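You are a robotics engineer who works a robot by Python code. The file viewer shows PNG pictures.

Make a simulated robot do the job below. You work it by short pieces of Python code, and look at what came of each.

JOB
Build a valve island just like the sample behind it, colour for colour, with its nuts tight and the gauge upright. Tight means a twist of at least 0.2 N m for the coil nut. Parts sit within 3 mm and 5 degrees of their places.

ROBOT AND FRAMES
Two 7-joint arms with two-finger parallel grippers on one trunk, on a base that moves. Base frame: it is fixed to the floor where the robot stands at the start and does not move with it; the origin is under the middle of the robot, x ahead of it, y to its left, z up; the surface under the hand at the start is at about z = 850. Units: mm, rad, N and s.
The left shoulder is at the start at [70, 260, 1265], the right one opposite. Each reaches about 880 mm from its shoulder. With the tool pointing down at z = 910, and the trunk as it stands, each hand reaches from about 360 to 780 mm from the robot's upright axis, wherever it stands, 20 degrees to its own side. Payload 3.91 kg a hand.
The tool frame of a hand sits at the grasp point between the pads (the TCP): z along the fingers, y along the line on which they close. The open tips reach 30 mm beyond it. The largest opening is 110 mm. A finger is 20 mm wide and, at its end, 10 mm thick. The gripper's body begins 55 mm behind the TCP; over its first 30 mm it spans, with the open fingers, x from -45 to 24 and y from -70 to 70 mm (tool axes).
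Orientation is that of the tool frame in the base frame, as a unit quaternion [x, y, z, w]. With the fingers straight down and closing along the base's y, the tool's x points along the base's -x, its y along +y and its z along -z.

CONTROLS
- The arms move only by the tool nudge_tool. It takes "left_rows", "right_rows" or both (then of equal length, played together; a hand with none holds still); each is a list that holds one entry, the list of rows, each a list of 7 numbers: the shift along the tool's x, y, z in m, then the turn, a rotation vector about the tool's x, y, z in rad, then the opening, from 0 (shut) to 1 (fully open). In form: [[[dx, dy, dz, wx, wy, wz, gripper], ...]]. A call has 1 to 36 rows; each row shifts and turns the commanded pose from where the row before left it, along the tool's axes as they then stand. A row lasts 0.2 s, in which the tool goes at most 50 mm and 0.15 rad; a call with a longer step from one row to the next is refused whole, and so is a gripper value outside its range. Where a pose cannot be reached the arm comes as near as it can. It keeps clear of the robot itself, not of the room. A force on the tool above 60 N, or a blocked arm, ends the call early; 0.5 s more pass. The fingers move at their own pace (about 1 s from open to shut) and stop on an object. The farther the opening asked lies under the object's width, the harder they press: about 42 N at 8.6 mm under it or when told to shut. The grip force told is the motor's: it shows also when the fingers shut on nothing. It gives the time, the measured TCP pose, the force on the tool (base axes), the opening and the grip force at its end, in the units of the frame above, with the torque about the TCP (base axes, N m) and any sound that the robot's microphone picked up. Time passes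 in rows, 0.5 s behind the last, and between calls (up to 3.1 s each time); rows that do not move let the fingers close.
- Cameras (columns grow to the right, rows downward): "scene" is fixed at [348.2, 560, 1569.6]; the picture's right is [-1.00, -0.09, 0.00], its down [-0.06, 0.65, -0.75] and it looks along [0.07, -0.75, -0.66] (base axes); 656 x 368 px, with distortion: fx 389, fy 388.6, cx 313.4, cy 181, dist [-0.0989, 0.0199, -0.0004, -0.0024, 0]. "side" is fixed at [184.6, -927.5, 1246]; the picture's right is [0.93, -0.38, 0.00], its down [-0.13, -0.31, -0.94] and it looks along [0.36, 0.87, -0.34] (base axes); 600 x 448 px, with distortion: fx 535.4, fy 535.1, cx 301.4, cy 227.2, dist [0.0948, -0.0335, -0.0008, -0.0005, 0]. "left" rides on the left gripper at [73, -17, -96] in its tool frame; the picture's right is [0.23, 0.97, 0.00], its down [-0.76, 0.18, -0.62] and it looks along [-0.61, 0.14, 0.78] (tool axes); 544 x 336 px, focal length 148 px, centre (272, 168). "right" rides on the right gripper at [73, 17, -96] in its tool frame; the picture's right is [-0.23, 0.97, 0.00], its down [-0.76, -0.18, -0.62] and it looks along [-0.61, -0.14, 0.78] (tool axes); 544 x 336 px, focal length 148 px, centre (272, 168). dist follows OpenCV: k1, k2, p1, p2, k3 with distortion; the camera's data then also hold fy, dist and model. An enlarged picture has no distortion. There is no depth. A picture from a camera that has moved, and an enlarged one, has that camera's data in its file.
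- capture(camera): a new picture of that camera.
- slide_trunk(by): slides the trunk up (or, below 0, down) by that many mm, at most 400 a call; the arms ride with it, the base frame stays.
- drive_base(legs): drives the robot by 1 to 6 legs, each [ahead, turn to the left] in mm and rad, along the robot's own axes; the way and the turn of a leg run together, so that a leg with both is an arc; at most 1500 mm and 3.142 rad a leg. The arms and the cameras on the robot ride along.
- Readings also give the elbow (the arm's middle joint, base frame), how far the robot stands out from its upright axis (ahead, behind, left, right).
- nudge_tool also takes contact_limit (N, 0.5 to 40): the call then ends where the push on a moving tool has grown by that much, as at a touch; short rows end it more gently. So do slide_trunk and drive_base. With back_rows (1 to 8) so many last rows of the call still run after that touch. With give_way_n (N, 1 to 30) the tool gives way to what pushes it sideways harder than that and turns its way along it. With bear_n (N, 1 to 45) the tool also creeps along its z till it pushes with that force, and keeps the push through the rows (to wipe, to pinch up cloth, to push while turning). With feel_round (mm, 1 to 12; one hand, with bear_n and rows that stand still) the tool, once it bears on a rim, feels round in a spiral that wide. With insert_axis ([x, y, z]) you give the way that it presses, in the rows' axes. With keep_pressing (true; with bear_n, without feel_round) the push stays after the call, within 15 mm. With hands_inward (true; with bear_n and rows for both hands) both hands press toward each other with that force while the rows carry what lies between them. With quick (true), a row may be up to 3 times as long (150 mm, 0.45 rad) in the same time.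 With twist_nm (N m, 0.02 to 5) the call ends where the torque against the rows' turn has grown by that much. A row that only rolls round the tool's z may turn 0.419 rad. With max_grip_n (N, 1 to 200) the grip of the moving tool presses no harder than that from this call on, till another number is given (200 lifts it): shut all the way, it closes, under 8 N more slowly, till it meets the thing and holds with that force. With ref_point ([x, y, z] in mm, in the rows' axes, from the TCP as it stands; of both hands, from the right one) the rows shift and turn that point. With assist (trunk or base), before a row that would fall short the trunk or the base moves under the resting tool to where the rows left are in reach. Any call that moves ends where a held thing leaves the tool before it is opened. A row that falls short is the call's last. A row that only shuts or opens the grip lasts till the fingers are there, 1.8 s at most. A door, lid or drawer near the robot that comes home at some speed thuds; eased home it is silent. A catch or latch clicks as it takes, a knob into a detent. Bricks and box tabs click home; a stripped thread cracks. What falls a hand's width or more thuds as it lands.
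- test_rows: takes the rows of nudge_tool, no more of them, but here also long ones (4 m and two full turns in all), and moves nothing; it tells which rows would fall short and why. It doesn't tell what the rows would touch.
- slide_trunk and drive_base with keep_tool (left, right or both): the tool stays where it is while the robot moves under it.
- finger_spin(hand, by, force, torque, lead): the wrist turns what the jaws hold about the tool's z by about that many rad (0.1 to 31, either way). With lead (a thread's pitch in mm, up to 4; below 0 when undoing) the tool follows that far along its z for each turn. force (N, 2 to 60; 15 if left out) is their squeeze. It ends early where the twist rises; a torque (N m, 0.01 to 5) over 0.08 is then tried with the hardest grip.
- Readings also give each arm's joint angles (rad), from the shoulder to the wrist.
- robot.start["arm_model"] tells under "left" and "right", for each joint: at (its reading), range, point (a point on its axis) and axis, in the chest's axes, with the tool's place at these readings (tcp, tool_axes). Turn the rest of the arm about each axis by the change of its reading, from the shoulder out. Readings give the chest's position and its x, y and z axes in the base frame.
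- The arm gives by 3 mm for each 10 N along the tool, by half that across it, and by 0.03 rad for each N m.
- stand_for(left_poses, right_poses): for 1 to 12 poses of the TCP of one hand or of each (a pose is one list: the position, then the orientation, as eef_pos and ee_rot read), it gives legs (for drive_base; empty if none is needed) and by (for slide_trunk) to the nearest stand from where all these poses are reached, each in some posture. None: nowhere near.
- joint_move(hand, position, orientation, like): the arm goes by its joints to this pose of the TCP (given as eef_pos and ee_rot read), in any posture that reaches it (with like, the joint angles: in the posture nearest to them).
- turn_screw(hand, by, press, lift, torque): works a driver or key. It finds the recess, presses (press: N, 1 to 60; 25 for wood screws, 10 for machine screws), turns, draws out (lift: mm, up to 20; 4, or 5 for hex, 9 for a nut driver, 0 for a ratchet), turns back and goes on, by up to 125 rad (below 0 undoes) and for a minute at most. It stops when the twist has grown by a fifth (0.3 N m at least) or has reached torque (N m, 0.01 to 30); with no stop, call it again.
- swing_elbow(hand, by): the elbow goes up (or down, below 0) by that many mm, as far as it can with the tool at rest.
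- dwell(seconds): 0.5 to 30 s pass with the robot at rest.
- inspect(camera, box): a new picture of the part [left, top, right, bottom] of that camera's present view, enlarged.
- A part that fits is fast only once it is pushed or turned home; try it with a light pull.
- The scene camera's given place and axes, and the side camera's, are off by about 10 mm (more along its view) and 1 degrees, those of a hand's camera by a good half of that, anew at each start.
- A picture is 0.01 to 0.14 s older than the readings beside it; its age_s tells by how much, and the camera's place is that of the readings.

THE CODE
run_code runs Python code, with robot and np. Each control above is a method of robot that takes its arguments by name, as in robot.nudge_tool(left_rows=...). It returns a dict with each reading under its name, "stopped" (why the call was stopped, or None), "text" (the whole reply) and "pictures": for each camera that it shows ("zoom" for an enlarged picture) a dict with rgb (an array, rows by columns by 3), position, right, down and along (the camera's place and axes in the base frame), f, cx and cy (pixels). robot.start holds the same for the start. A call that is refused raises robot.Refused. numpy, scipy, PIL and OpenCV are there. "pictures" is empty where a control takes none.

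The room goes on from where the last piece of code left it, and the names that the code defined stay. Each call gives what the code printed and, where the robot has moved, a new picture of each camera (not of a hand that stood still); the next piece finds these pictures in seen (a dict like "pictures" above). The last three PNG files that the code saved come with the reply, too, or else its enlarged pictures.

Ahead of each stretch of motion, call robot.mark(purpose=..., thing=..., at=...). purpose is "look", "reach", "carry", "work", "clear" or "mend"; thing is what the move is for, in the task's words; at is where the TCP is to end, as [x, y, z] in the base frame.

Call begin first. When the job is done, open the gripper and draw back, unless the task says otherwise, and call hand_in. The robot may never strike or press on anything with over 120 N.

Request:
begin()

```text
The code runs in /workdir/runs/start0.
time: 0.0
left_eef_pos: [316.8, -16.9, 1157.8]
left_ee_rot: [-0.001, 1.0, 0.0, 0.0]
left_ft_force: [-0.1, 0.0, -0.7]
left_torque: [0.01, 0.0, -0.02]
left_gripper_width: 110.1
left_grip_force: 0.0
left_joint angles: [2.232, -0.04, -1.634, 2.157, -1.098, 0.489, -2.416]
left_elbow: [367.2, 214.2, 1492.7]
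right_eef_pos: [423.7, -470.0, 1129.5]
right_ee_rot: [0.0, 1.0, -0.001, 0.0]
right_ft_force: [0.5, -0.2, 0.6]
right_torque: [0.04, 0.0, 0.02]
right_gripper_width: 110.2
right_grip_force: 0.0
right_joint angles: [-0.447, 2.279, 0.284, 2.014, -1.045, 0.45, 2.402]
right_elbow: [205.1, -544.8, 1480.4]
trunk travel left (down, up): [-775.0, 165.0]
robot x, y, heading: [0.8, -0.4, 0.001]
stands out: [479.0, 284.0, 323.0, 626.0]
chest position: [-0.5, 0.2, 1265.2]
chest axes: [[1.0, 0.0, -0.0001], [0.0, 1.0, 0.0002], [0.0001, -0.0002, 1.0]]
at 0 s; pictures: scene, right, left, side
```

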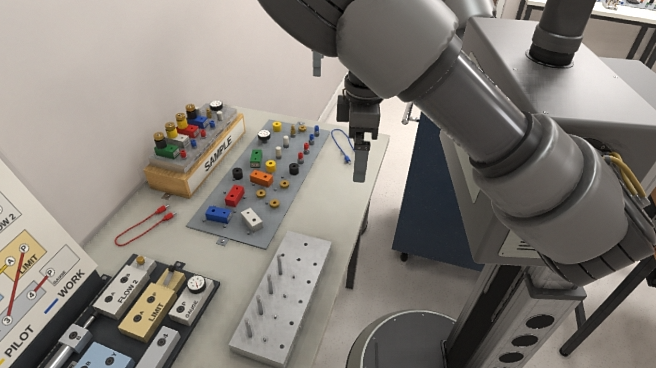

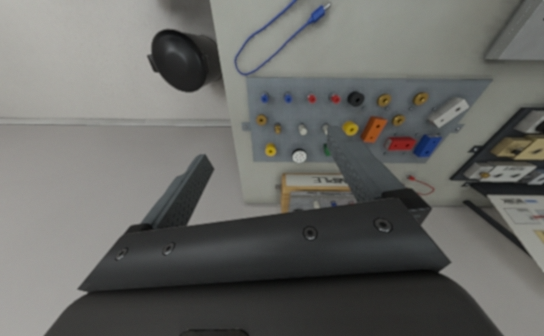

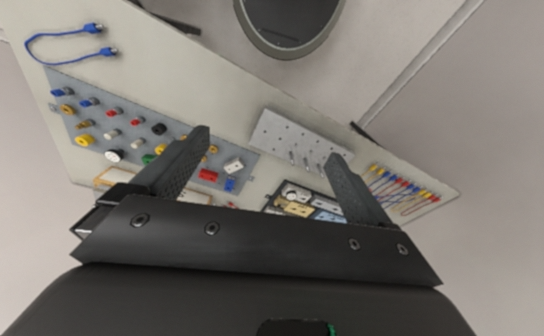

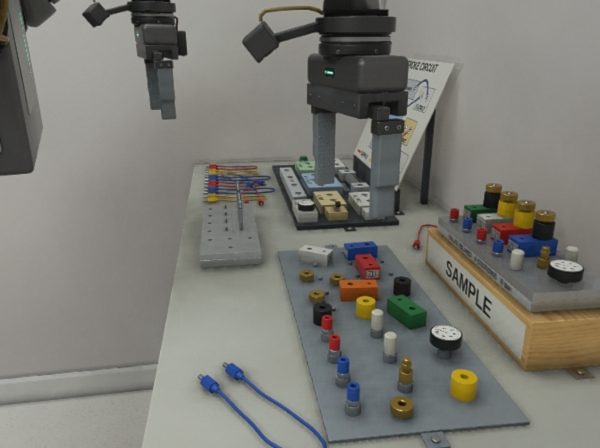

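```python
import numpy as np, cv2
from PIL import Image
print(robot.start.keys())
print(robot.start['arm_model'])
for k,v in robot.start['pictures'].items():
    print(k,{a:(b if a!='rgb' else b.shape) for a,b in v.items()})
def save(p,name):
    Image.fromarray(np.asarray(p['rgb']).astype(np.uint8)).save(name)
r=robot.inspect(camera='scene',box=[135,85,255,205]); Z1=r['pictures']['zoom']; save(Z1,'a.png'); print(r['text']); print({a:(b if a!='rgb' else b.shape) for a,b in Z1.items()})
r=robot.inspect(camera='side',box=[420,170,600,330]); Z2=r['pictures']['zoom']; save(Z2,'b.png')
r=robot.inspect(camera='side',box=[270,230,530,448]); Z3=r['pictures']['zoom']; save(Z3,'c.png')
```

```text
dict_keys(['stopped', 'text', 'time', 'left_eef_pos', 'left_ee_rot', 'left_ft_force', 'left_torque', 'left_gripper_width', 'left_grip_force', 'left_joint angles', 'left_elbow', 'right_eef_pos', 'right_ee_rot', 'right_ft_force', 'right_torque', 'right_gripper_width', 'right_grip_force', 'right_joint angles', 'right_elbow', 'trunk travel left (down, up)', 'robot x, y, heading', 'stands out', 'chest position', 'chest axes', 'pictures', 'arm_model'])
{'left': {'at': [2.2328, -0.04067, -1.63433, 2.1574, -1.09729, 0.48887, -2.41501], 'range': [[-1.15192, 2.96706], [-0.40143, 2.56563], [-2.56563, 2.56563], [0.03491, 2.51327], [-1.46608, 1.46608], [-2.00713, 2.00713], [-3.00197, 3.00197]], 'point': [[69.8, 188.1, 0.0], [69.8, 260.4, 0.0], [159.3, 255.8, 69.8], [368.2, 214.2, 230.1], [288.8, 8.5, 151.3], [316.1, -15.7, 82.9], [316.1, -15.7, 27.9]], 'axis': [[0.0, -1.0, 0.0002], [-0.6148, 0.0002, 0.7887], [-0.7881, 0.0405, -0.6143], [0.6156, 0.0633, -0.7855], [-0.6602, 0.5858, -0.4701], [0.6637, 0.748, -0.0001], [-0.0003, 0.0004, 1.0]], 'slides': [False, False, False, False, False, False, False],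 'tcp': [316.2, -15.8, -107.1], 'tool_axes': [[-1.0, -0.0009, -0.0003], [-0.0009, 1.0, -0.0004], [0.0003, -0.0004, -1.0]]}, 'right': {'at': [-0.44593, 2.2794, 0.28536, 2.01376, -1.04545, 0.45064, 2.40105], 'range': [[-1.15192, 2.96706], [-0.40143, 2.56563], [-2.56563, 2.56563], [0.03491, 2.51327], [-1.46608, 1.46608], [-2.00713, 2.00713], [-3.00197, 3.00197]], 'point': [[69.8, -187.5, 0.1], [69.8, -259.9, 0.1], [101.7, -346.0, 66.8], [205.7, -541.5, 215.5], [399.2, -446.4, 124.3], [424.2, -469.2, 54.5], [424.2, -469.2, -0.5]], 'axis': [[0.0, -1.0, 0.0002], [-0.9022, 0.0001, 0.4312], [0.2806, -0.7592, 0.5873], [0.0602, 0.6246, 0.7786], [0.6641, -0.6074, 0.4359], [0.6749, 0.7379, -0.0001], [0.0002, -0.0003, -1.0]], 'slides': [False, False, False, False, False, False, False], 'tcp': [424.2, -469.2, -135.5], 'tool_axes': [[-1.0, 0.0004, -0.0002], [0.0004, 1.0, -0.0003], [0.0002, -0.0003, -1.0]]}}
scene {'position': array([ 348.2,  560. , 1569.6]), 'right': array([-0.9957, -0.0923,  0.    ]), 'down': array([-0.0605,  0.6532, -0.7547]), 'along': array([ 0.0696, -0.7515, -0.656 ]), 'f': 389.0, 'cx': 313.4, 'cy': 181.0, 'fy': 388.6, 'dist': array([-0.0989,  0.0199, -0.0004, -0.0024,  0.    ]), 'model': 'radial', 'age_s': 0.021, 'rgb': (368, 656, 3)}
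right {'position': array([ 352.5, -452.6, 1226.1]), 'right': array([0.2274, 0.9739, 0.0014]), 'down': array([ 0.7607, -0.1785,  0.6241]), 'along': array([ 0.608 , -0.1409, -0.7813]), 'f': 148.2, 'cx': 272.0, 'cy': 168.0, 'age_s': 0.039, 'rgb': (336, 544, 3)}
left {'position': array([ 243. ,  -34.4, 1254.7]), 'right': array([-2.281e-01,  9.736e-01, -4.000e-04]), 'down': array([0.7606, 0.1783, 0.6241]), 'along': array([ 0.6078,  0.1421, -0.7813]), 'f': 148.2, 'cx': 272.0, 'cy': 168.0, 'age_s': 0.025, 'rgb': (336, 544, 3)}
side {'position': array([ 184.6, -927.5, 1246. ]), 'right': array([ 0.9259, -0.3778,  0.    ]), 'down': array([-0.1275, -0.3124, -0.9414]), 'along': array([ 0.3556,  0.8716, -0.3374]), 'f': 535.4, 'cx': 301.4, 'cy': 227.2, 'fy': 535.1, 'dist': array([ 0.0948, -0.0335, -0.0008, -0.0005,  0.    ]), 'model': 'radial', 'age_s': 0.018, 'rgb': (448, 600, 3)}
3.03 times; it has an f, cx and cy of its own
{'position': array([ 348.2,  560. , 1569.6]), 'right': array([-0.9957, -0.0923,  0.    ]), 'down': array([-0.0605,  0.6532, -0.7547]), 'along': array([ 0.0696, -0.7515, -0.656 ]), 'f': 1180.5, 'cx': 693.4, 'cy': 298.4, 'age_s': 0.021, 'rgb': (373, 656, 3)}
at 0 s; pictures: a.png, b.png, c.png
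```

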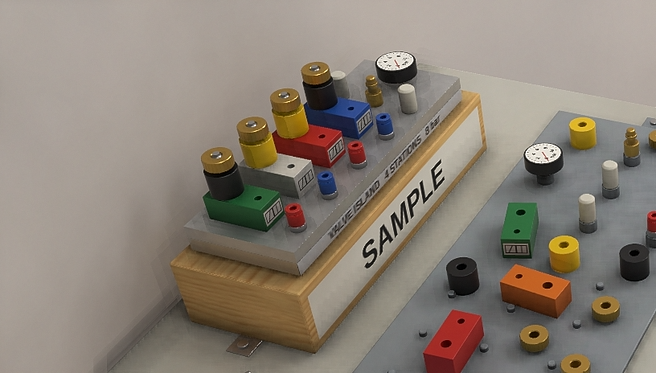

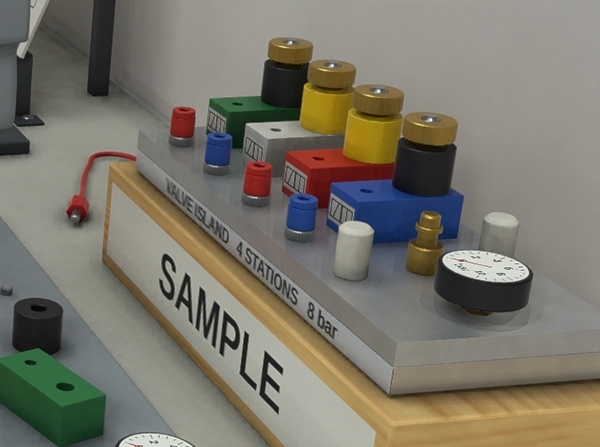

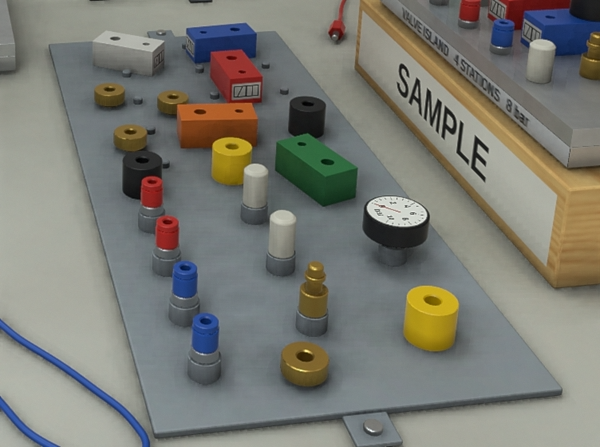

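```python
r=robot.inspect(camera='scene',box=[215,220,345,368]); Z4=r['pictures']['zoom']; save(Z4,'a.png'); print(r['text'])
r=robot.inspect(camera='side',box=[185,175,285,275]); Z5=r['pictures']['zoom']; save(Z5,'b.png')
r=robot.inspect(camera='scene',box=[180,115,335,255]); Z6=r['pictures']['zoom']; save(Z6,'c.png')
```

```text
2.43 times; it has an f, cx and cy of its own
at 0 s; pictures: a.png, b.png, c.png
```

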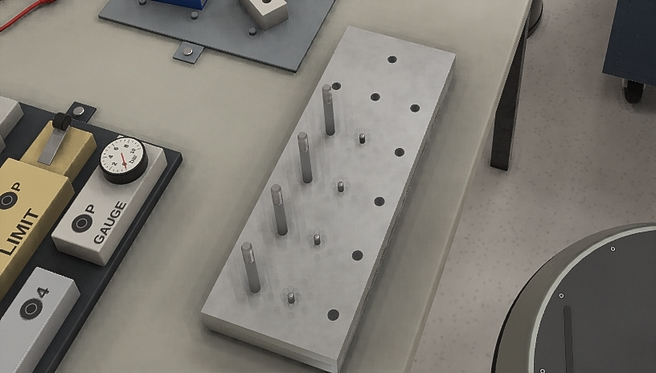

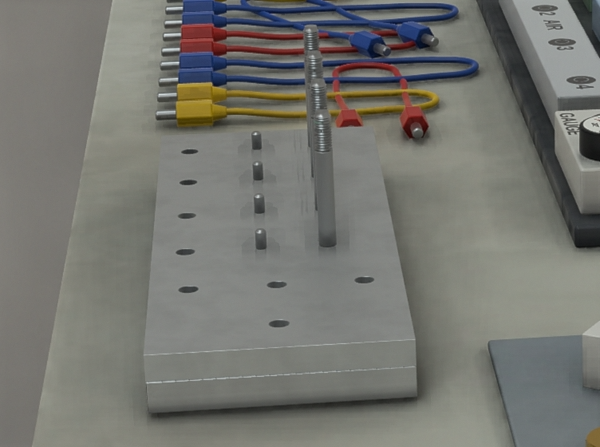

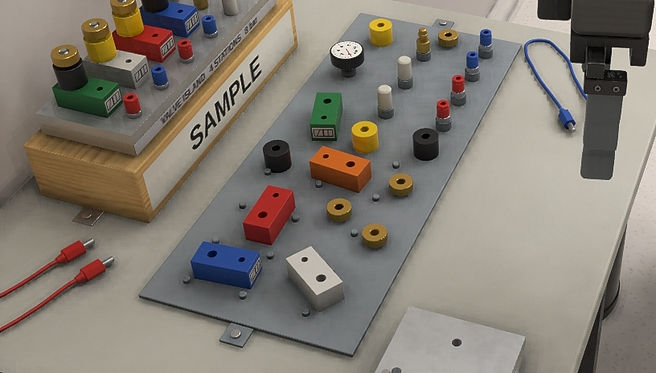

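```python
r=robot.inspect(camera='side',box=[380,310,480,430]); save(r['pictures']['zoom'],'a.png'); print(r['text'])
r=robot.inspect(camera='side',box=[500,230,600,305]); save(r['pictures']['zoom'],'b.png')
r=robot.inspect(camera='side',box=[300,300,400,420]); save(r['pictures']['zoom'],'c.png')
```

```text
3.78 times; it has an f, cx and cy of its own
at 0 s; pictures: a.png, b.png, c.png
```

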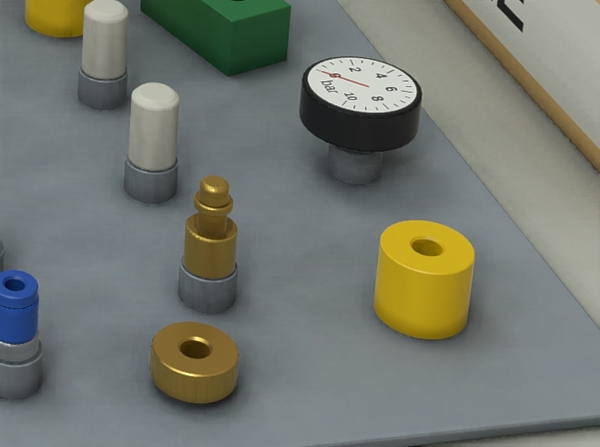

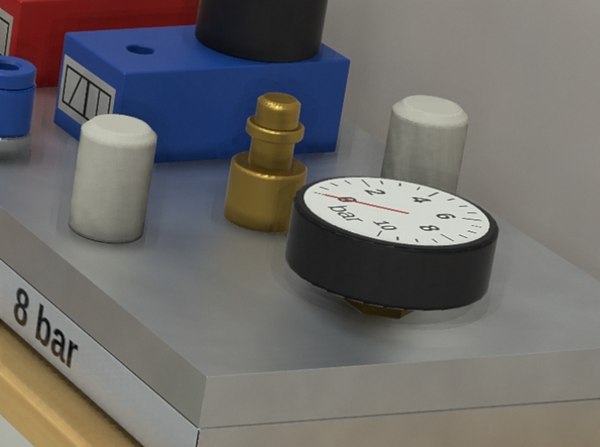

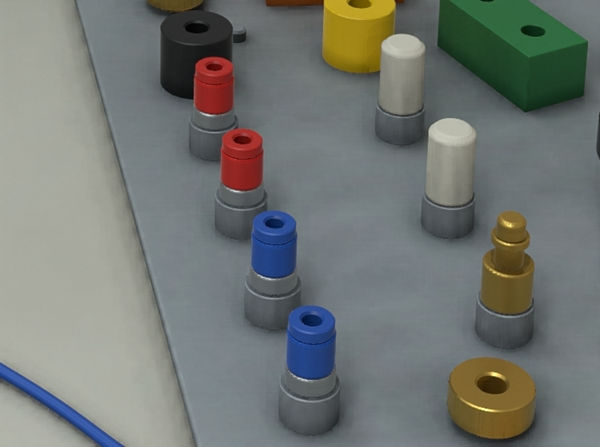

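```python
r=robot.inspect(camera='scene',box=[165,95,245,145]); save(r['pictures']['zoom'],'a.png'); print(r['text'])
r=robot.inspect(camera='scene',box=[140,120,230,180]); save(r['pictures']['zoom'],'b.png')
r=robot.inspect(camera='scene',box=[240,115,335,175]); save(r['pictures']['zoom'],'c.png')
```

```text
7.26 times; it has an f, cx and cy of its own
at 0 s; pictures: a.png, b.png, c.png
```

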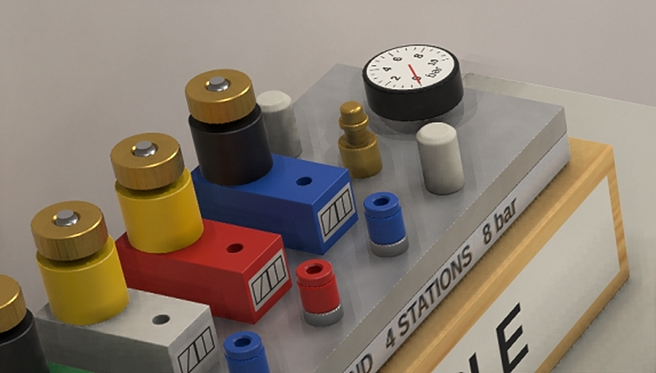

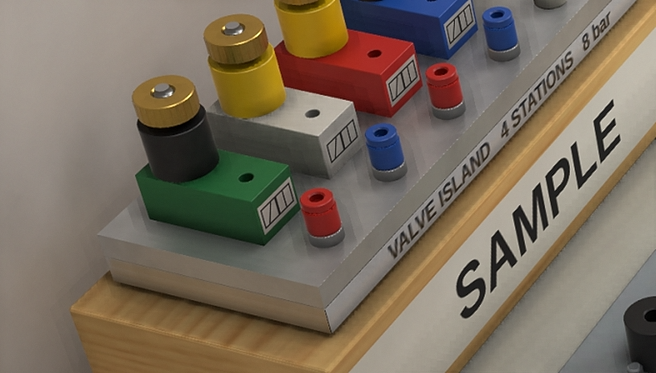

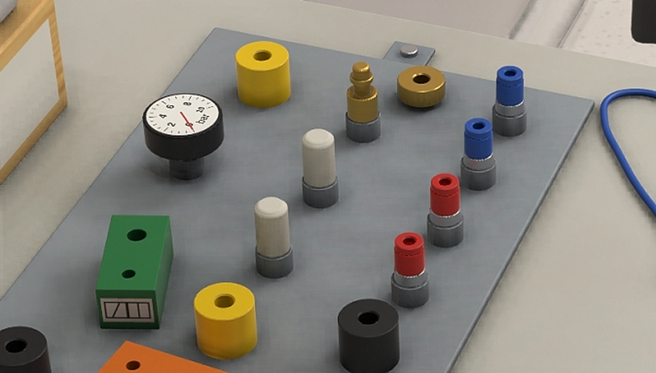

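```python
r=robot.inspect(camera='right',box=[240,70,370,170]); save(r['pictures']['zoom'],'a.png'); print(r['text'])
r=robot.inspect(camera='right',box=[340,70,490,170]); save(r['pictures']['zoom'],'b.png')
r=robot.inspect(camera='left',box=[240,95,370,190]); save(r['pictures']['zoom'],'c.png')
```

```text
3.36 times; it has an f, cx and cy of its own
at 0 s; pictures: a.png, b.png, c.png
```

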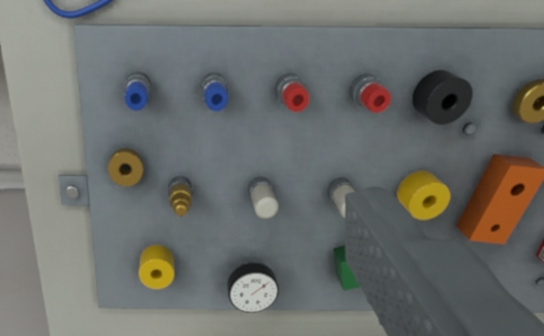

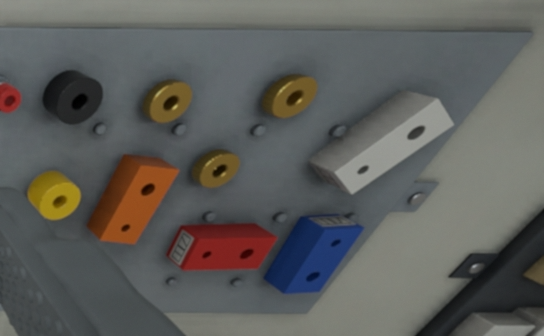

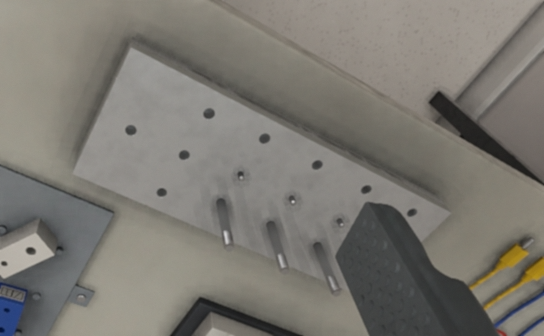

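```python
from scipy.spatial.transform import Rotation as Rot
from scipy.optimize import least_squares
def zoom(cam,box):
    return robot.inspect(camera=cam,box=list(map(float,box)))['pictures']['zoom']
def ray(p,uv):
    u,v=uv
    if 'dist' in p and p.get('dist') is not None:
        K=np.array([[p['f'],0,p['cx']],[0,p['fy'],p['cy']],[0,0,1]])
        x,y=cv2.undistortPoints(np.array([[[u,v]]],float),K,np.array(p['dist']))[0,0]
    else:
        x=(u-p['cx'])/p['f']; y=(v-p['cy'])/p['f']
    d=np.array(p['along'])+x*np.array(p['right'])+y*np.array(p['down'])
    return np.array(p['position'],float),d/np.linalg.norm(d)
def tri(obs):
    A=np.zeros((3,3));b=np.zeros(3);L=[]
    for p,uv in obs:
        o,d=ray(p,uv);M=np.eye(3)-np.outer(d,d);A+=M;b+=M@o;L.append((o,M))
    X=np.linalg.solve(A,b)
    return X,[round(float(np.linalg.norm(M@(X-o))),1) for o,M in L]
def onz(p,uv,z):
    o,d=ray(p,uv);return o+d*(z-o[2])/d[2]
ZL=zoom('left',[240,95,370,190]); ZR1=zoom('right',[240,70,370,170]); ZR2=zoom('right',[340,70,490,170])
names=['f1','f2','f3','f4','sf','pl','sr','ga']
a=[(333,314),(357,255),(379,201),(399,152),(414,108),(375,97),(336,86),(392,59)]
b=[(189,151),(187,182),(186,215),(185,252),(187,289),(276,285),(364,279),(279,323)]
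c=[(411,212),(365,189),(317,164),(264,138),(208,113),(184,154),(161,192),(130,129)]
np.set_printoptions(precision=1,suppress=True,linewidth=150)
for n,i,j,k in zip(names,a,b,c):
    print(n,*tri([(Z4,i),(Z5,j),(ZL,k)]))
# mat parts
S={'b1':(486,33),'b2':(473,55),'r1':(458,78),'r2':(443,103),'nut0':(448,34),'ycoil0':(380,24),'gauge':(346,50),'kcoil0':(426,135),'ycoil1':(365,128),'kcoil1':(276,147),'nut1':(401,181),'nut2':(339,206),'nut3':(375,232)}
D={'b1':(205,319),'b2':(184,266),'r1':(166,221),'r2':(151,181),'nut0':(304,356),'ycoil0':(431,300),'gauge':(395,211),'kcoil0':(142,160),'ycoil1':(232,146),'kcoil1':(307,102),'nut1':(130,132),'nut2':(172,98),'nut3':(109,90)}
R={'b1':(ZR1,(135,98)),'b2':(ZR1,(216,99)),'r1':(ZR1,(297,100)),'r2':(ZR1,(378,100)),'nut0':(ZR1,(125,169)),'ycoil0':(ZR1,(156,273)),'gauge':(ZR1,(253,292)),'kcoil0':(ZR1,(449,101)),'ycoil1':(ZR1,(429,201)),'nut1':(ZR2,(170,103)),'nut2':(ZR2,(219,171)),'nut3':(ZR2,(294,97))}
for n in S:
    print(n,*tri([(Z6,S[n]),(Z3,D[n])]+([R[n]] if n in R else [])))
```

```text
f1 [435.9 235.6 874.2] [2.0, 3.8, 3.2]
f2 [424.1 186.9 873.7] [2.1, 3.9, 2.9]
f3 [412.2 138.2 873.6] [2.5, 3.6, 2.6]
f4 [400.6  88.9 872.9] [2.3, 3.6, 2.3]
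sf [391.2  40.9 872.8] [2.7, 4.0, 1.7]
pl [428.2  32.  872.8] [2.2, 3.8, 2.1]
sr [465.8  22.8 873.5] [1.6, 4.0, 2.5]
ga [417.3 -13.9 873. ] [2.2, 3.6, 1.6]
b1 [ 430.  -487.   884.1] [4.4, 4.4, 0.4]
b2 [ 441.8 -437.3  884.4] [4.0, 4.4, 0.6]
r1 [ 454.1 -387.7  884.7] [4.7, 5.1, 1.4]
r2 [ 465.9 -338.   885.1] [4.5, 4.9, 2.1]
nut0 [ 479.5 -509.6  863.7] [4.8, 5.6, 0.8]
ycoil0 [ 564.6 -506.2  875.2] [4.6, 6.3, 1.7]
gauge [ 593.4 -431.4  885.3] [3.6, 6.1, 2.6]
kcoil0 [ 479.8 -290.9  875.8] [4.3, 5.5, 3.6]
ycoil1 [ 548.5 -296.8  876.3] [3.5, 5.6, 3.7]
kcoil1 [ 636.5 -258.5  875.4] [3.5, 3.5]
nut1 [ 498.5 -226.6  864.8] [3.8, 6.0, 4.4]
nut2 [ 555.8 -182.1  865.4] [3.5, 7.2, 5.6]
nut3 [ 513.  -148.3  865.4] [3.5, 6.8, 5.6]
at 0 s; pictures: 017_zoom.png, 018_zoom.png, 019_zoom.png
```

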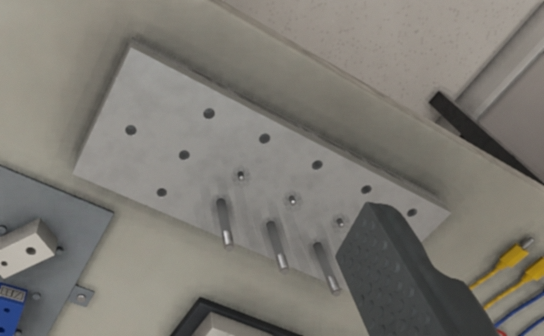

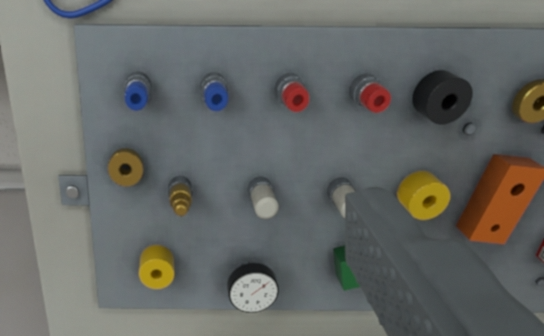

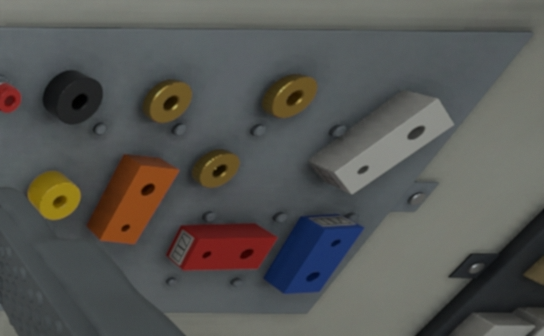

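```python
import time, pickle
from scipy import ndimage as ndi
def proj(p,X):
    X=np.asarray(X,float); d=X-np.array(p['position'])
    x=d@np.array(p['right'])/(d@np.array(p['along'])); y=d@np.array(p['down'])/(d@np.array(p['along']))
    if p.get('dist') is not None:
        k1,k2,p1,p2,k3=p['dist']; r2=x*x+y*y; s=1+k1*r2+k2*r2*r2+k3*r2**3
        x,y=x*s+2*p1*x*y+p2*(r2+2*x*x), y*s+p1*(r2+2*y*y)+2*p2*x*y
        return np.stack([p['f']*x+p['cx'],p['fy']*y+p['cy']],-1)
    return np.stack([p['f']*x+p['cx'],p['f']*y+p['cy']],-1)
BASE=dict(robot.start['pictures'])
def zoom_at(cam,X,half=15,base=None,zmax=6.5):
    p=base or BASE[cam]; H,W=p['rgb'].shape[:2]
    C=np.array([np.array(X)+[a*half,b*half,0] for a in(-1,1) for b in(-1,1)])
    uv=proj(p,C); c=(uv.min(0)+uv.max(0))/2; s=(uv.max(0)-uv.min(0))
    w=max(s[0],s[1]*W/H,W/zmax); h=w*H/W
    l=np.clip(c[0]-w/2,0,W-w); t=np.clip(c[1]-h/2,0,H-h)
    return zoom(cam,[l,t,l+w,t+h])
def rect(z,X,half=15,res=0.15):
    n=int(2*half/res); g=(np.arange(n)-(n-1)/2)*res
    # picture: up = +x, left = +y
    G=np.stack(np.broadcast_arrays(X[0]-g[:,None],X[1]-g[None,:],X[2]),-1)
    uv=proj(z,G.reshape(-1,3)).reshape(n,n,2).astype(np.float32)
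    return cv2.remap(np.asarray(z['rgb']),uv[...,0],uv[...,1],cv2.INTER_CUBIC)
t=time.time(); z=zoom_at('scene',[428,32,873]); print(time.time()-t,z['f'],z['cx'],z['cy'],z['rgb'].shape)
def sheet(ims,name,cols=6,labels=None):
    h=max(i.shape[0] for i in ims);w=max(i.shape[1] for i in ims); rows=-(-len(ims)//cols)
    S=np.zeros((rows*h,min(cols,len(ims))*w,3),np.uint8)
    for k,i in enumerate(ims):
        i=np.ascontiguousarray(i).copy()
        if labels: cv2.putText(i,str(labels[k]),(3,13),0,0.45,(255,0,255),1)
        S[k//cols*h:k//cols*h+i.shape[0],k%cols*w:k%cols*w+i.shape[1]]=i
    Image.fromarray(S).save(name)
P={}
for n,i,j,k in zip(names,a,b,c): P[n]=tri([(Z4,i),(Z5,j),(ZL,k)])[0]
for n in S: P[n]=tri([(Z6,S[n]),(Z3,D[n])]+([R[n]] if n in R else []))[0]
ims=[];lab=[]
for cam in ['scene','side','left']:
    for n in names:
        ims.append(rect(zoom_at(cam,P[n],20),P[n],15,0.2)); lab.append(cam+n)
sheet(ims,'a.png',8,lab)
```

```text
1.2052021026611328 2505.0 418.2 -328.5 (373, 656, 3)
at 0 s; pictures: a.png
```

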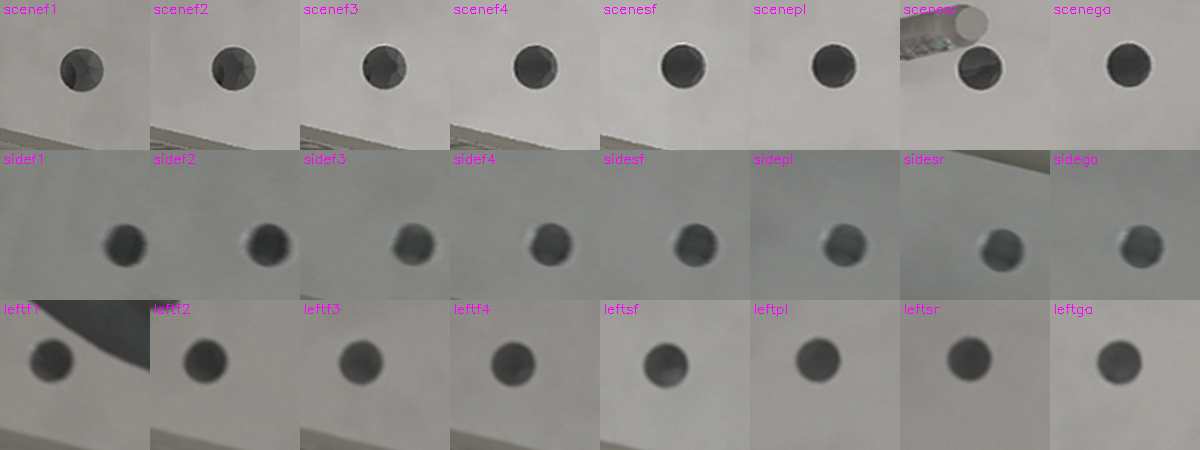

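```python
def findcirc(im,res,rr,search=6,c0=(0,0),sign=0,sig=1.0):
    # returns offset (dx,dy) in base mm from the patch centre, radius, score
    f=im.astype(np.float32); n=f.shape[0]
    f=np.stack([ndi.gaussian_filter(f[...,k],sig) for k in range(3)],-1)
    gy=np.stack([ndi.sobel(f[...,k],0) for k in range(3)],-1)/8; gx=np.stack([ndi.sobel(f[...,k],1) for k in range(3)],-1)/8
    th=np.linspace(0,2*np.pi,72,endpoint=False); ct,st=np.cos(th),np.sin(th)
    def score(cu,cv,r):
        cu=np.atleast_1d(cu).astype(np.float32);cv=np.atleast_1d(cv).astype(np.float32)
        u=(cu[:,None]+r*ct).astype(np.float32); v=(cv[:,None]+r*st).astype(np.float32)
        out=[]
        for s0 in range(0,len(u),20000):
            uu,vv=u[s0:s0+20000],v[s0:s0+20000]
            g=cv2.remap(gx,uu,vv,cv2.INTER_LINEAR)*ct[None,:,None]+cv2.remap(gy,uu,vv,cv2.INTER_LINEAR)*st[None,:,None]
            m=np.linalg.norm(g,axis=-1) if sign==0 else np.maximum(sign*g.sum(-1)/1.732,0)
            out.append(np.sqrt(m+1e-3).mean(1))
        return np.concatenate(out)
    m=(n-1)/2; s=int(search/res)
    U,V=np.meshgrid(np.arange(-s,s+1,1.0)+m-c0[1]/res,np.arange(-s,s+1,1.0)+m-c0[0]/res); U=U.ravel();V=V.ravel()
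    best=(-1,)
    for r in np.arange(rr[0]/res,rr[1]/res+.01,1.0):
        sc=score(U,V,r);k=sc.argmax()
        if sc[k]>best[0]: best=(sc[k],U[k],V[k],r)
    from scipy.optimize import minimize
    x0=np.array(best[1:])
    o=minimize(lambda q:-score(q[0],q[1],q[2])[0],x0,method='Nelder-Mead',options=dict(xatol=.03,fatol=1e-4,initial_simplex=np.vstack([x0,x0+np.eye(3)*0.7])))
    u,v,r=o.x
    return np.array([-(v-m)*res,-(u-m)*res]),r*res,-o.fun,(u,v,r)
def measure(z,X,rr,half=15,res=0.15,search=6,sign=0,sig=1.0):
    im=rect(z,X,half,res); d,r,sc,(u,v,rp)=findcirc(im,res,rr,search,sign=sign,sig=sig)
    Y=np.array([X[0]+d[0],X[1]+d[1],X[2]])
    im=im.copy()
    for t in np.linspace(0,2*np.pi,16,endpoint=False):
        cv2.circle(im,(int(round(u+rp*np.cos(t))),int(round(v+rp*np.sin(t)))),1,(0,255,0),-1)
    cv2.drawMarker(im,(int(round(u)),int(round(v))),(0,255,0),0,7,1)
    dd=Y-np.array(z['position']); xy=np.array([dd@z['right'],dd@z['down']])/(dd@z['along'])
    return dict(Y=Y,r=r,sc=sc,xy=xy,im=im)
# valves' holes from the two fixed cameras
V={'vG_big':[(Z6,(327,101)),(Z3,(325,161))],'vG_sm':[(Z6,(324,116)),(Z3,(301,144))],
 'vO_big':[(Z6,(350,164)),(Z3,(197,111)),(ZR2,(148,189))],'vO_sm':[(Z6,(327,156)),(Z3,(233,111)),(ZR2,(125,228))],
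 'vR_big':[(Z6,(263,214)),(Z3,(231,59)),(ZR2,(247,254))],'vR_sm':[(Z6,(274,195)),(Z3,(240,72)),(ZR2,(206,254))],
 'vB_big':[(Z6,(212,254)),(Z3,(236,29)),(ZR2,(313,276))],'vB_sm':[(Z6,(236,260)),(Z3,(204,31)),(ZR2,(336,242))],
 'vW_big':[(Z6,(321,278)),(Z3,(114,37)),(ZR2,(416,132))],'vW_sm':[(Z6,(308,259)),(Z3,(146,43)),(ZR2,(362,170))]}
for n in V:
    P[n],e=tri(V[n]); print(n,P[n],e)
loose=list(S)+list(V)
ims=[];lab=[]
ZS={}
for cam in ['scene','side','right']:
    for n in loose:
        ZS[cam,n]=zoom_at(cam,P[n],25)
    sheet([rect(ZS[cam,n],P[n],20,0.25) for n in loose],cam+'.png',8,loose)
```

```text
vG_big [ 598.2 -344.3  874.6] [4.5, 4.5]
vG_sm [ 595.9 -316.4  875. ] [4.4, 4.4]
vO_big [ 552.7 -235.   876.6] [3.9, 6.6, 4.0]
vO_sm [ 579.8 -245.7  876.9] [3.3, 7.7, 5.2]
vR_big [ 625.8 -151.4  877.6] [2.8, 7.9, 6.8]
vR_sm [ 620.4 -180.1  876.9] [3.7, 7.3, 5.0]
vB_big [660.8 -93.2 878.2] [2.0, 7.2, 6.8]
vB_sm [633.  -86.2 877.8] [4.0, 7.2, 5.5]
vW_big [549.8 -71.2 878.5] [2.8, 6.7, 5.6]
vW_sm [569.5 -95.2 878.5] [1.9, 6.5, 6.4]
at 0 s; pictures: scene.png, side.png, right.png
```

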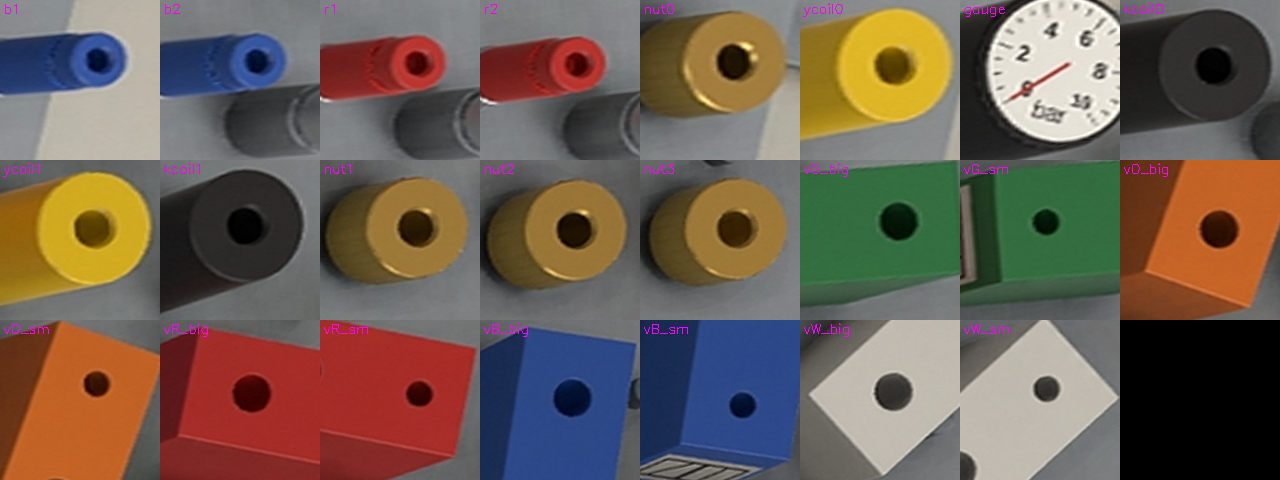

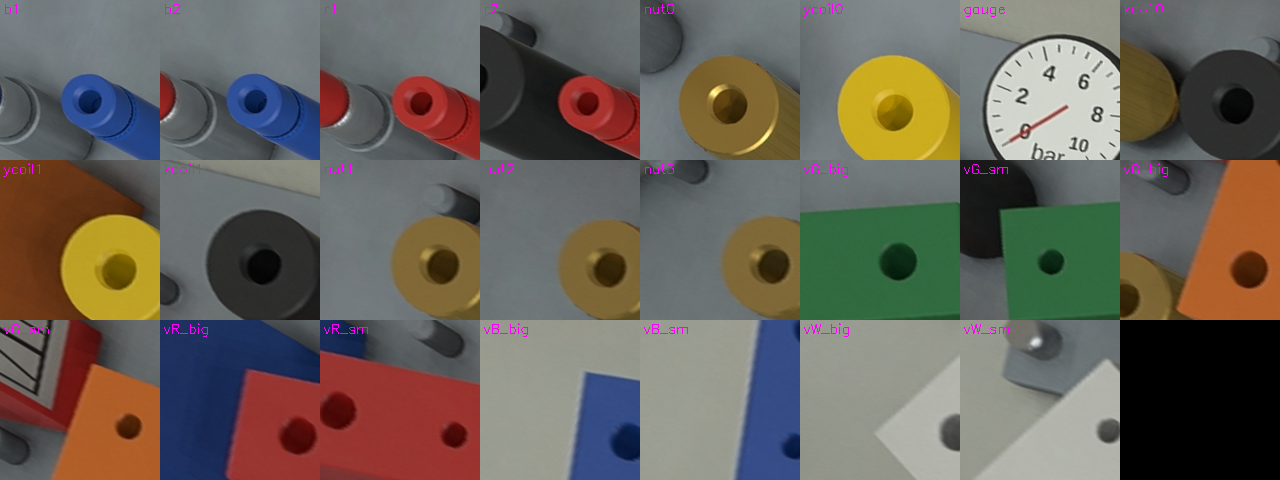

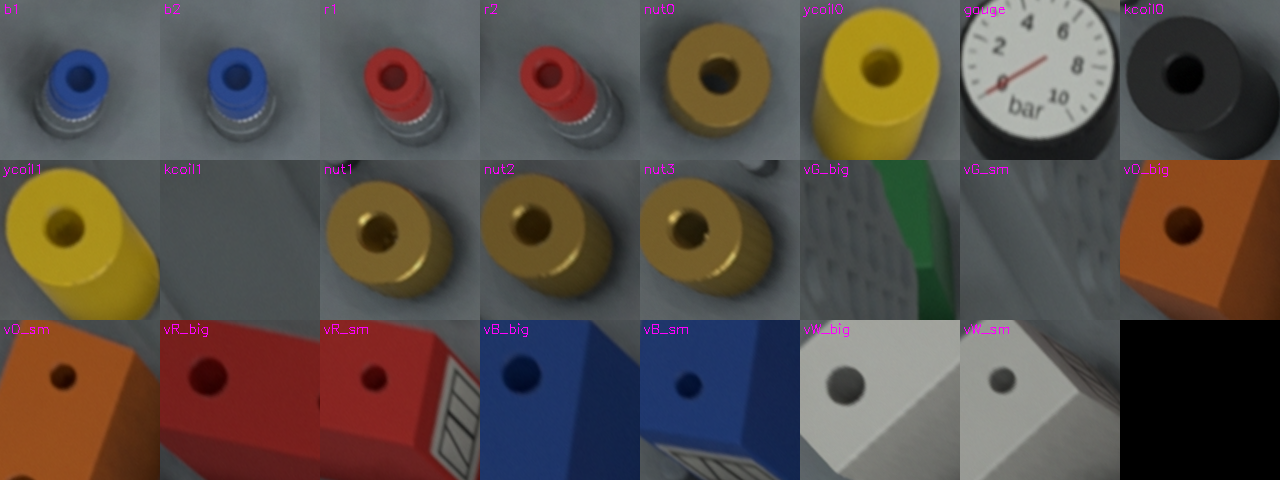

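```python
RAD={}
for n in names: RAD[n]=(3.9,4.8)
for n in ['b1','b2','r1','r2']: RAD[n]=(6.6,7.8)
for n in ['nut0','nut1','nut2','nut3']: RAD[n]=(4.2,5.2)
for n in ['ycoil0','ycoil1','kcoil0','kcoil1']: RAD[n]=(13.4,14.8)
for n in V: RAD[n]=(4.2,5.2) if 'big' in n else (2.8,3.6)
RAD['gauge']=(17.5,19.2)
FR={}   # frames
def camR(p): 
    M=np.array([p['right'],p['down'],p['along']],float).T
    u,s,vt=np.linalg.svd(M); return u@vt
def addframe(fid,cam,p,rd=None):
    FR[fid]=dict(cam=cam,pos=np.array(p['position'],float),R=camR(p),obs={},
        tcp=None if rd is None else np.array(rd[cam+'_eef_pos'],float), q=None if rd is None else np.array(rd[cam+'_ee_rot'],float))
addframe('scene','scene',BASE['scene']);addframe('side','side',BASE['side'])
addframe('L0','left',BASE['left'],robot.start);addframe('R0','right',BASE['right'],robot.start)
clicks={}
for n,i,j,k in zip(names,a,b,c): clicks[n]=[('scene',Z4,i),('side',Z5,j),('L0',ZL,k)]
for n in S: clicks[n]=[('scene',Z6,S[n]),('side',Z3,D[n])]+([('R0',)+R[n]] if n in R else [])
for n in V: clicks[n]=[(f,)+o for f,o in zip(['scene','side','R0'],V[n])]
IM={f:[] for f in FR};LB={f:[] for f in FR}
for n in clicks:
    for f,zz,uv in clicks[n]:
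        X=onz(zz,uv,P[n][2]); cam=FR[f]['cam']
        half=max(RAD[n][1]+5,12)
        z=zoom_at(cam,X,half+3)
        m=measure(z,X,RAD[n],half,half/75,search=3)
        FR[f]['obs'][n]=m['xy']; IM[f].append(m['im']); LB[f].append('%s %.1f'%(n,m['r']))
sheet(IM['scene'],'a.png',8,LB['scene']);sheet(IM['side'],'b.png',8,LB['side']);sheet(IM['R0']+IM['L0'],'c.png',8,LB['R0']+LB['L0'])
```

```text
at 0 s; pictures: a.png, b.png, c.png
```

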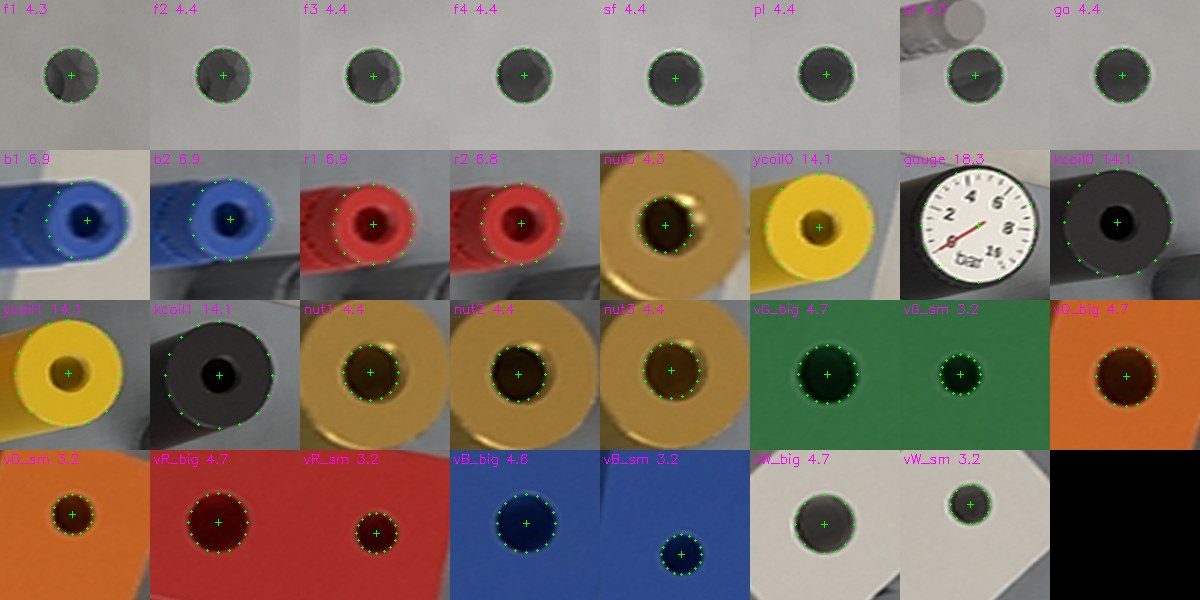

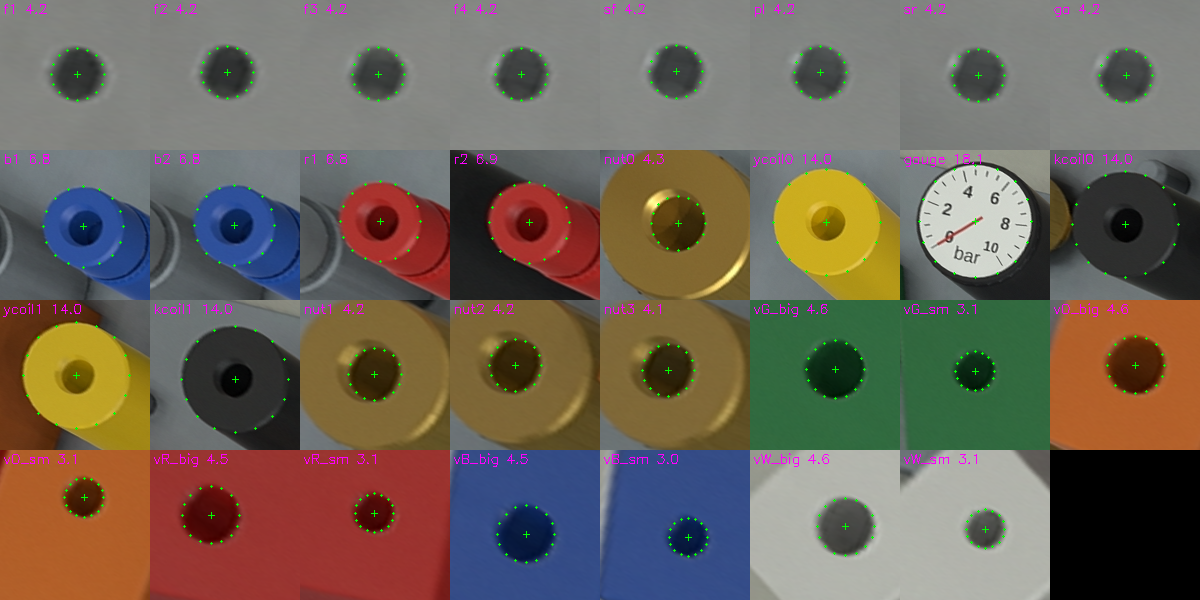

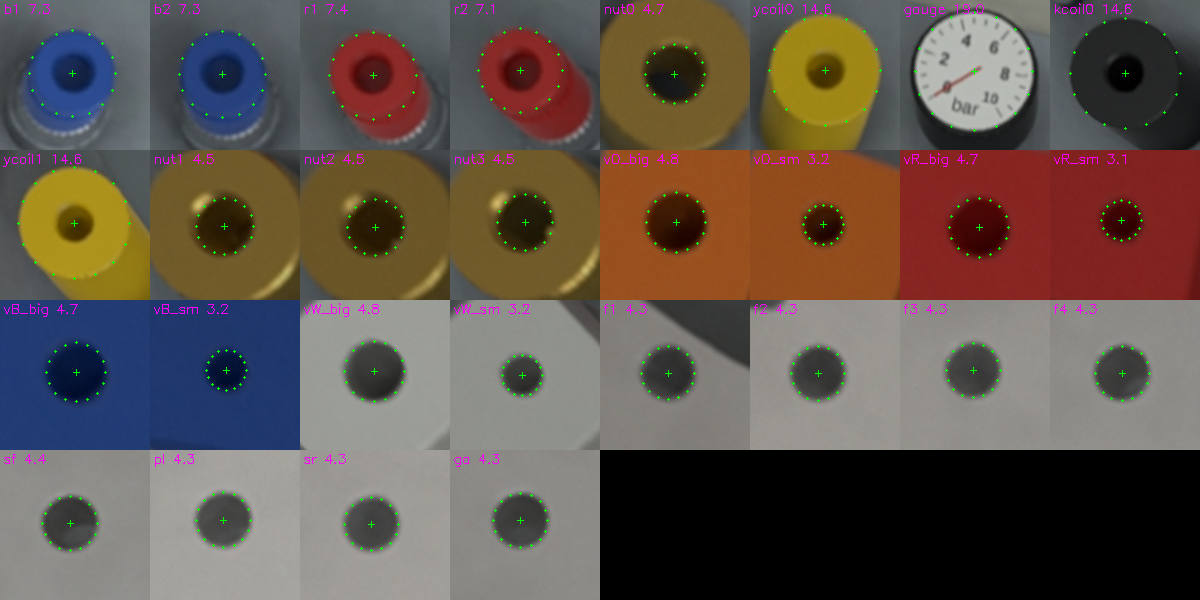

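```python
ims=[];lab=[]
for n in ['nut0','nut1','nut2','nut3']:
    RAD[n]=(12.2,13.4)
    for f,zz,uv in clicks[n]:
        X=onz(zz,uv,P[n][2]); z=zoom_at(FR[f]['cam'],X,21)
        m=measure(z,X,RAD[n],18,18/75,search=3); FR[f]['obs'][n]=m['xy']; ims.append(m['im']); lab.append('%s %.1f'%(n,m['r']))
sheet(ims,'a.png',6,lab)
GROUP={}
for n in names: GROUP[n]='man'
for n in ['b1','b2','r1','r2']: GROUP[n]='fit'
for n in ['nut0','nut1','nut2','nut3']: GROUP[n]='nut'
for n in ['ycoil0','ycoil1','kcoil0','kcoil1']: GROUP[n]='coil'
for n in V: GROUP[n]='valve'
CAL={c:np.zeros(6) for c in ['scene','side','left','right']}
FD={}
SIG={}
def fpose(f,cal=None,fd=None):
    F=FR[f]; d=CAL[F['cam']] if cal is None else cal
    Rm=F['R']@Rot.from_rotvec(d[3:]).as_matrix(); p=F['pos']+F['R']@d[:3]
    if F['tcp'] is not None:
        e=FD.get(f,np.zeros(6)) if fd is None else fd
        E=Rot.from_rotvec(e[3:]).as_matrix(); Rm=E@Rm; p=F['tcp']+e[:3]+E@(p-F['tcp'])
    return p,Rm
EXTRA=[]
def bundle(verbose=True,sp=0.5,sr=0.002):
    from scipy.sparse import lil_matrix
    pts=sorted({n for F in FR.values() for n in F['obs']}); cams=list(CAL); hf=[f for f in FR if FR[f]['tcp'] is not None]
    pi={n:i for i,n in enumerate(pts)}
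    x0=np.concatenate([np.concatenate([CAL[c] for c in cams])]+[FD.get(f,np.zeros(6)) for f in hf]+[P[n] for n in pts])
    o1=24;o2=24+6*len(hf)
    groups={}
    for n in pts:
        if n in GROUP: groups.setdefault(GROUP[n],[]).append(pi[n])
    pre={f:(np.array([pi[n] for n in F['obs']],int),np.array(list(F['obs'].values())).reshape(-1,2),np.array([SIG.get((f,n),SIG.get(n,0.2)) for n in F['obs']])) for f,F in FR.items()}
    def res(x,det=False):
        cal={c:x[6*i:6*i+6] for i,c in enumerate(cams)}; X=x[o2:].reshape(-1,3); out=[];D={}
        for f,F in FR.items():
            fd=x[o1+6*hf.index(f):o1+6*hf.index(f)+6] if f in hf else None
            p,Rm=fpose(f,cal[F['cam']],fd); ii,xy,sg=pre[f]
            if len(ii):
                Y=(X[ii]-p)@Rm; e=(Y[:,:2]/Y[:,2:]-xy)*Y[:,2:]*(Y[:,2:]/np.linalg.norm(Y,axis=1,keepdims=True))
                out.append((e/sg[:,None]).ravel()); D[f]=e
            if fd is not None: out.append(fd/np.array([sp]*3+[sr]*3))
        for c in cams:
            s=[7,7,12,.012,.012,.012] if c in('scene','side') else [3.5,3.5,5,.007,.007,.007]
            out.append(cal[c]/np.array(s))
        for g,ii in groups.items(): out.append((X[ii,2]-X[ii,2].mean())/0.15)
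        for fn in EXTRA: out.append(np.atleast_1d(fn(lambda n:X[pi[n]],cal)))
        return D if det else np.concatenate(out)
    sc=np.ones(len(x0)); 
    for i in range(o2//6): sc[6*i+3:6*i+6]=0.003
    o=least_squares(res,x0,x_scale=sc,loss='soft_l1',f_scale=2.5)
    x=o.x
    for i,c in enumerate(cams): CAL[c]=x[6*i:6*i+6].copy()
    for i,f in enumerate(hf): FD[f]=x[o1+6*i:o1+6*i+6].copy()
    for n in pts: P[n]=x[o2:].reshape(-1,3)[pi[n]].copy()
    cov=np.linalg.pinv(o.jac.T@o.jac,rcond=1e-15,hermitian=True); sd=np.sqrt(np.diag(cov))
    if verbose:
        D=res(x,True)
        for i,c in enumerate(cams): print(c,np.round(CAL[c][:3],1),np.round(CAL[c][3:]*1000,1),'sd',np.round(sd[6*i:6*i+3],1))
        for f in D:
            e=np.linalg.norm(D[f],axis=1); print(f,len(e),'rms %.2f max %.2f'%(np.sqrt((e**2).mean()),e.max()),list(FR[f]['obs'])[e.argmax()], (np.round(FD[f][:3],1),np.round(FD[f][3:]*1000,1)) if f in FD else '')
    return {n:sd[o2:].reshape(-1,3)[pi[n]] for n in pts}
sd=bundle()
for n in P: print(n,P[n],sd[n])
```

```text
scene [-1.  -9.4 -9.5] [-6.3  6.9 -0.1] sd [4.2 3.6 7.4]
side [ 3.4 -7.5 -4.2] [ 0.2 -3.2  1.5] sd [3.9 3.4 5.9]
left [-0.1 -2.   0.5] [1.2 2.7 1. ] sd [2.9 2.7 3.2]
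right [ 1.2 -1.7  3.8] [ 4.3 -8.6 -2.7] sd [2.9 2.6 3.3]
scene 31 rms 0.07 max 0.15 nut3 
side 31 rms 0.06 max 0.14 nut1 
L0 8 rms 0.04 max 0.06 sf (array([-0., -0., -0.]), array([0.2, 0.1, 0.1]))
R0 20 rms 0.07 max 0.16 r1 (array([ 0.,  0., -0.]), array([-0.6,  0.4, -0.2]))
f1 [433.2 236.4 879.4] [3.4 4.7 4.1]
f2 [421.2 187.4 879.4] [3.3 4.3 4.1]
f3 [409.2 138.3 879.5] [3.2 4.  4.1]
f4 [397.3  89.3 879.4] [3.1 3.7 4.1]
sf [387.8  41.7 879.4] [3.  3.4 4.1]
pl [425.   32.6 879.4] [3.  3.4 4.1]
sr [462.2  23.5 879.4] [3.1 3.4 4.1]
ga [414.  -12.5 879.4] [3.  3.2 4.1]
b1 [ 427.  -487.8  890.3] [3.  3.2 4.1]
b2 [ 438.8 -438.9  890.3] [3.  3.  4.1]
r1 [ 450.9 -389.9  890.3] [3.  2.8 4.1]
r2 [ 463.  -340.7  890.3] [3.  2.7 4.1]
nut0 [ 476.  -510.1  869.1] [3.2 3.3 4.2]
ycoil0 [ 560.4 -507.3  880.3] [3.6 3.4 4.1]
gauge [ 588.8 -433.9  891. ] [3.6 3.1 4.1]
kcoil0 [ 477.  -294.   880.2] [3.1 2.6 4.1]
ycoil1 [ 545.2 -300.   880.3] [3.3 2.7 4.1]
kcoil1 [ 634.2 -259.   880.2] [3.8 2.8 4.1]
nut1 [ 495.4 -230.5  869.1] [3.1 2.6 4.2]
nut2 [ 552.8 -186.2  869.1] [3.4 2.7 4.2]
nut3 [ 510.5 -152.6  869.1] [3.2 2.8 4.2]
vG_big [ 595.7 -346.2  880.4] [3.6 2.9 4.1]
vG_sm [ 593.6 -315.9  880.4] [3.6 2.8 4.1]
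vO_big [ 549.7 -240.2  880.5] [3.3 2.7 4.1]
vO_sm [ 578.3 -250.3  880.4] [3.5 2.7 4.1]
vR_big [ 622.9 -155.6  880.4] [3.7 2.9 4.1]
vR_sm [ 616.9 -185.3  880.5] [3.7 2.8 4.1]
vB_big [657.7 -97.9 880.4] [3.9 3.1 4.1]
vB_sm [627.8 -93.1 880.4] [3.8 3.1 4.1]
vW_big [547.9 -76.5 880.5] [3.4 3.  4.1]
vW_sm [568.2 -98.8 880.4] [3.5 3.  4.1]
at 0 s; pictures: a.png
```

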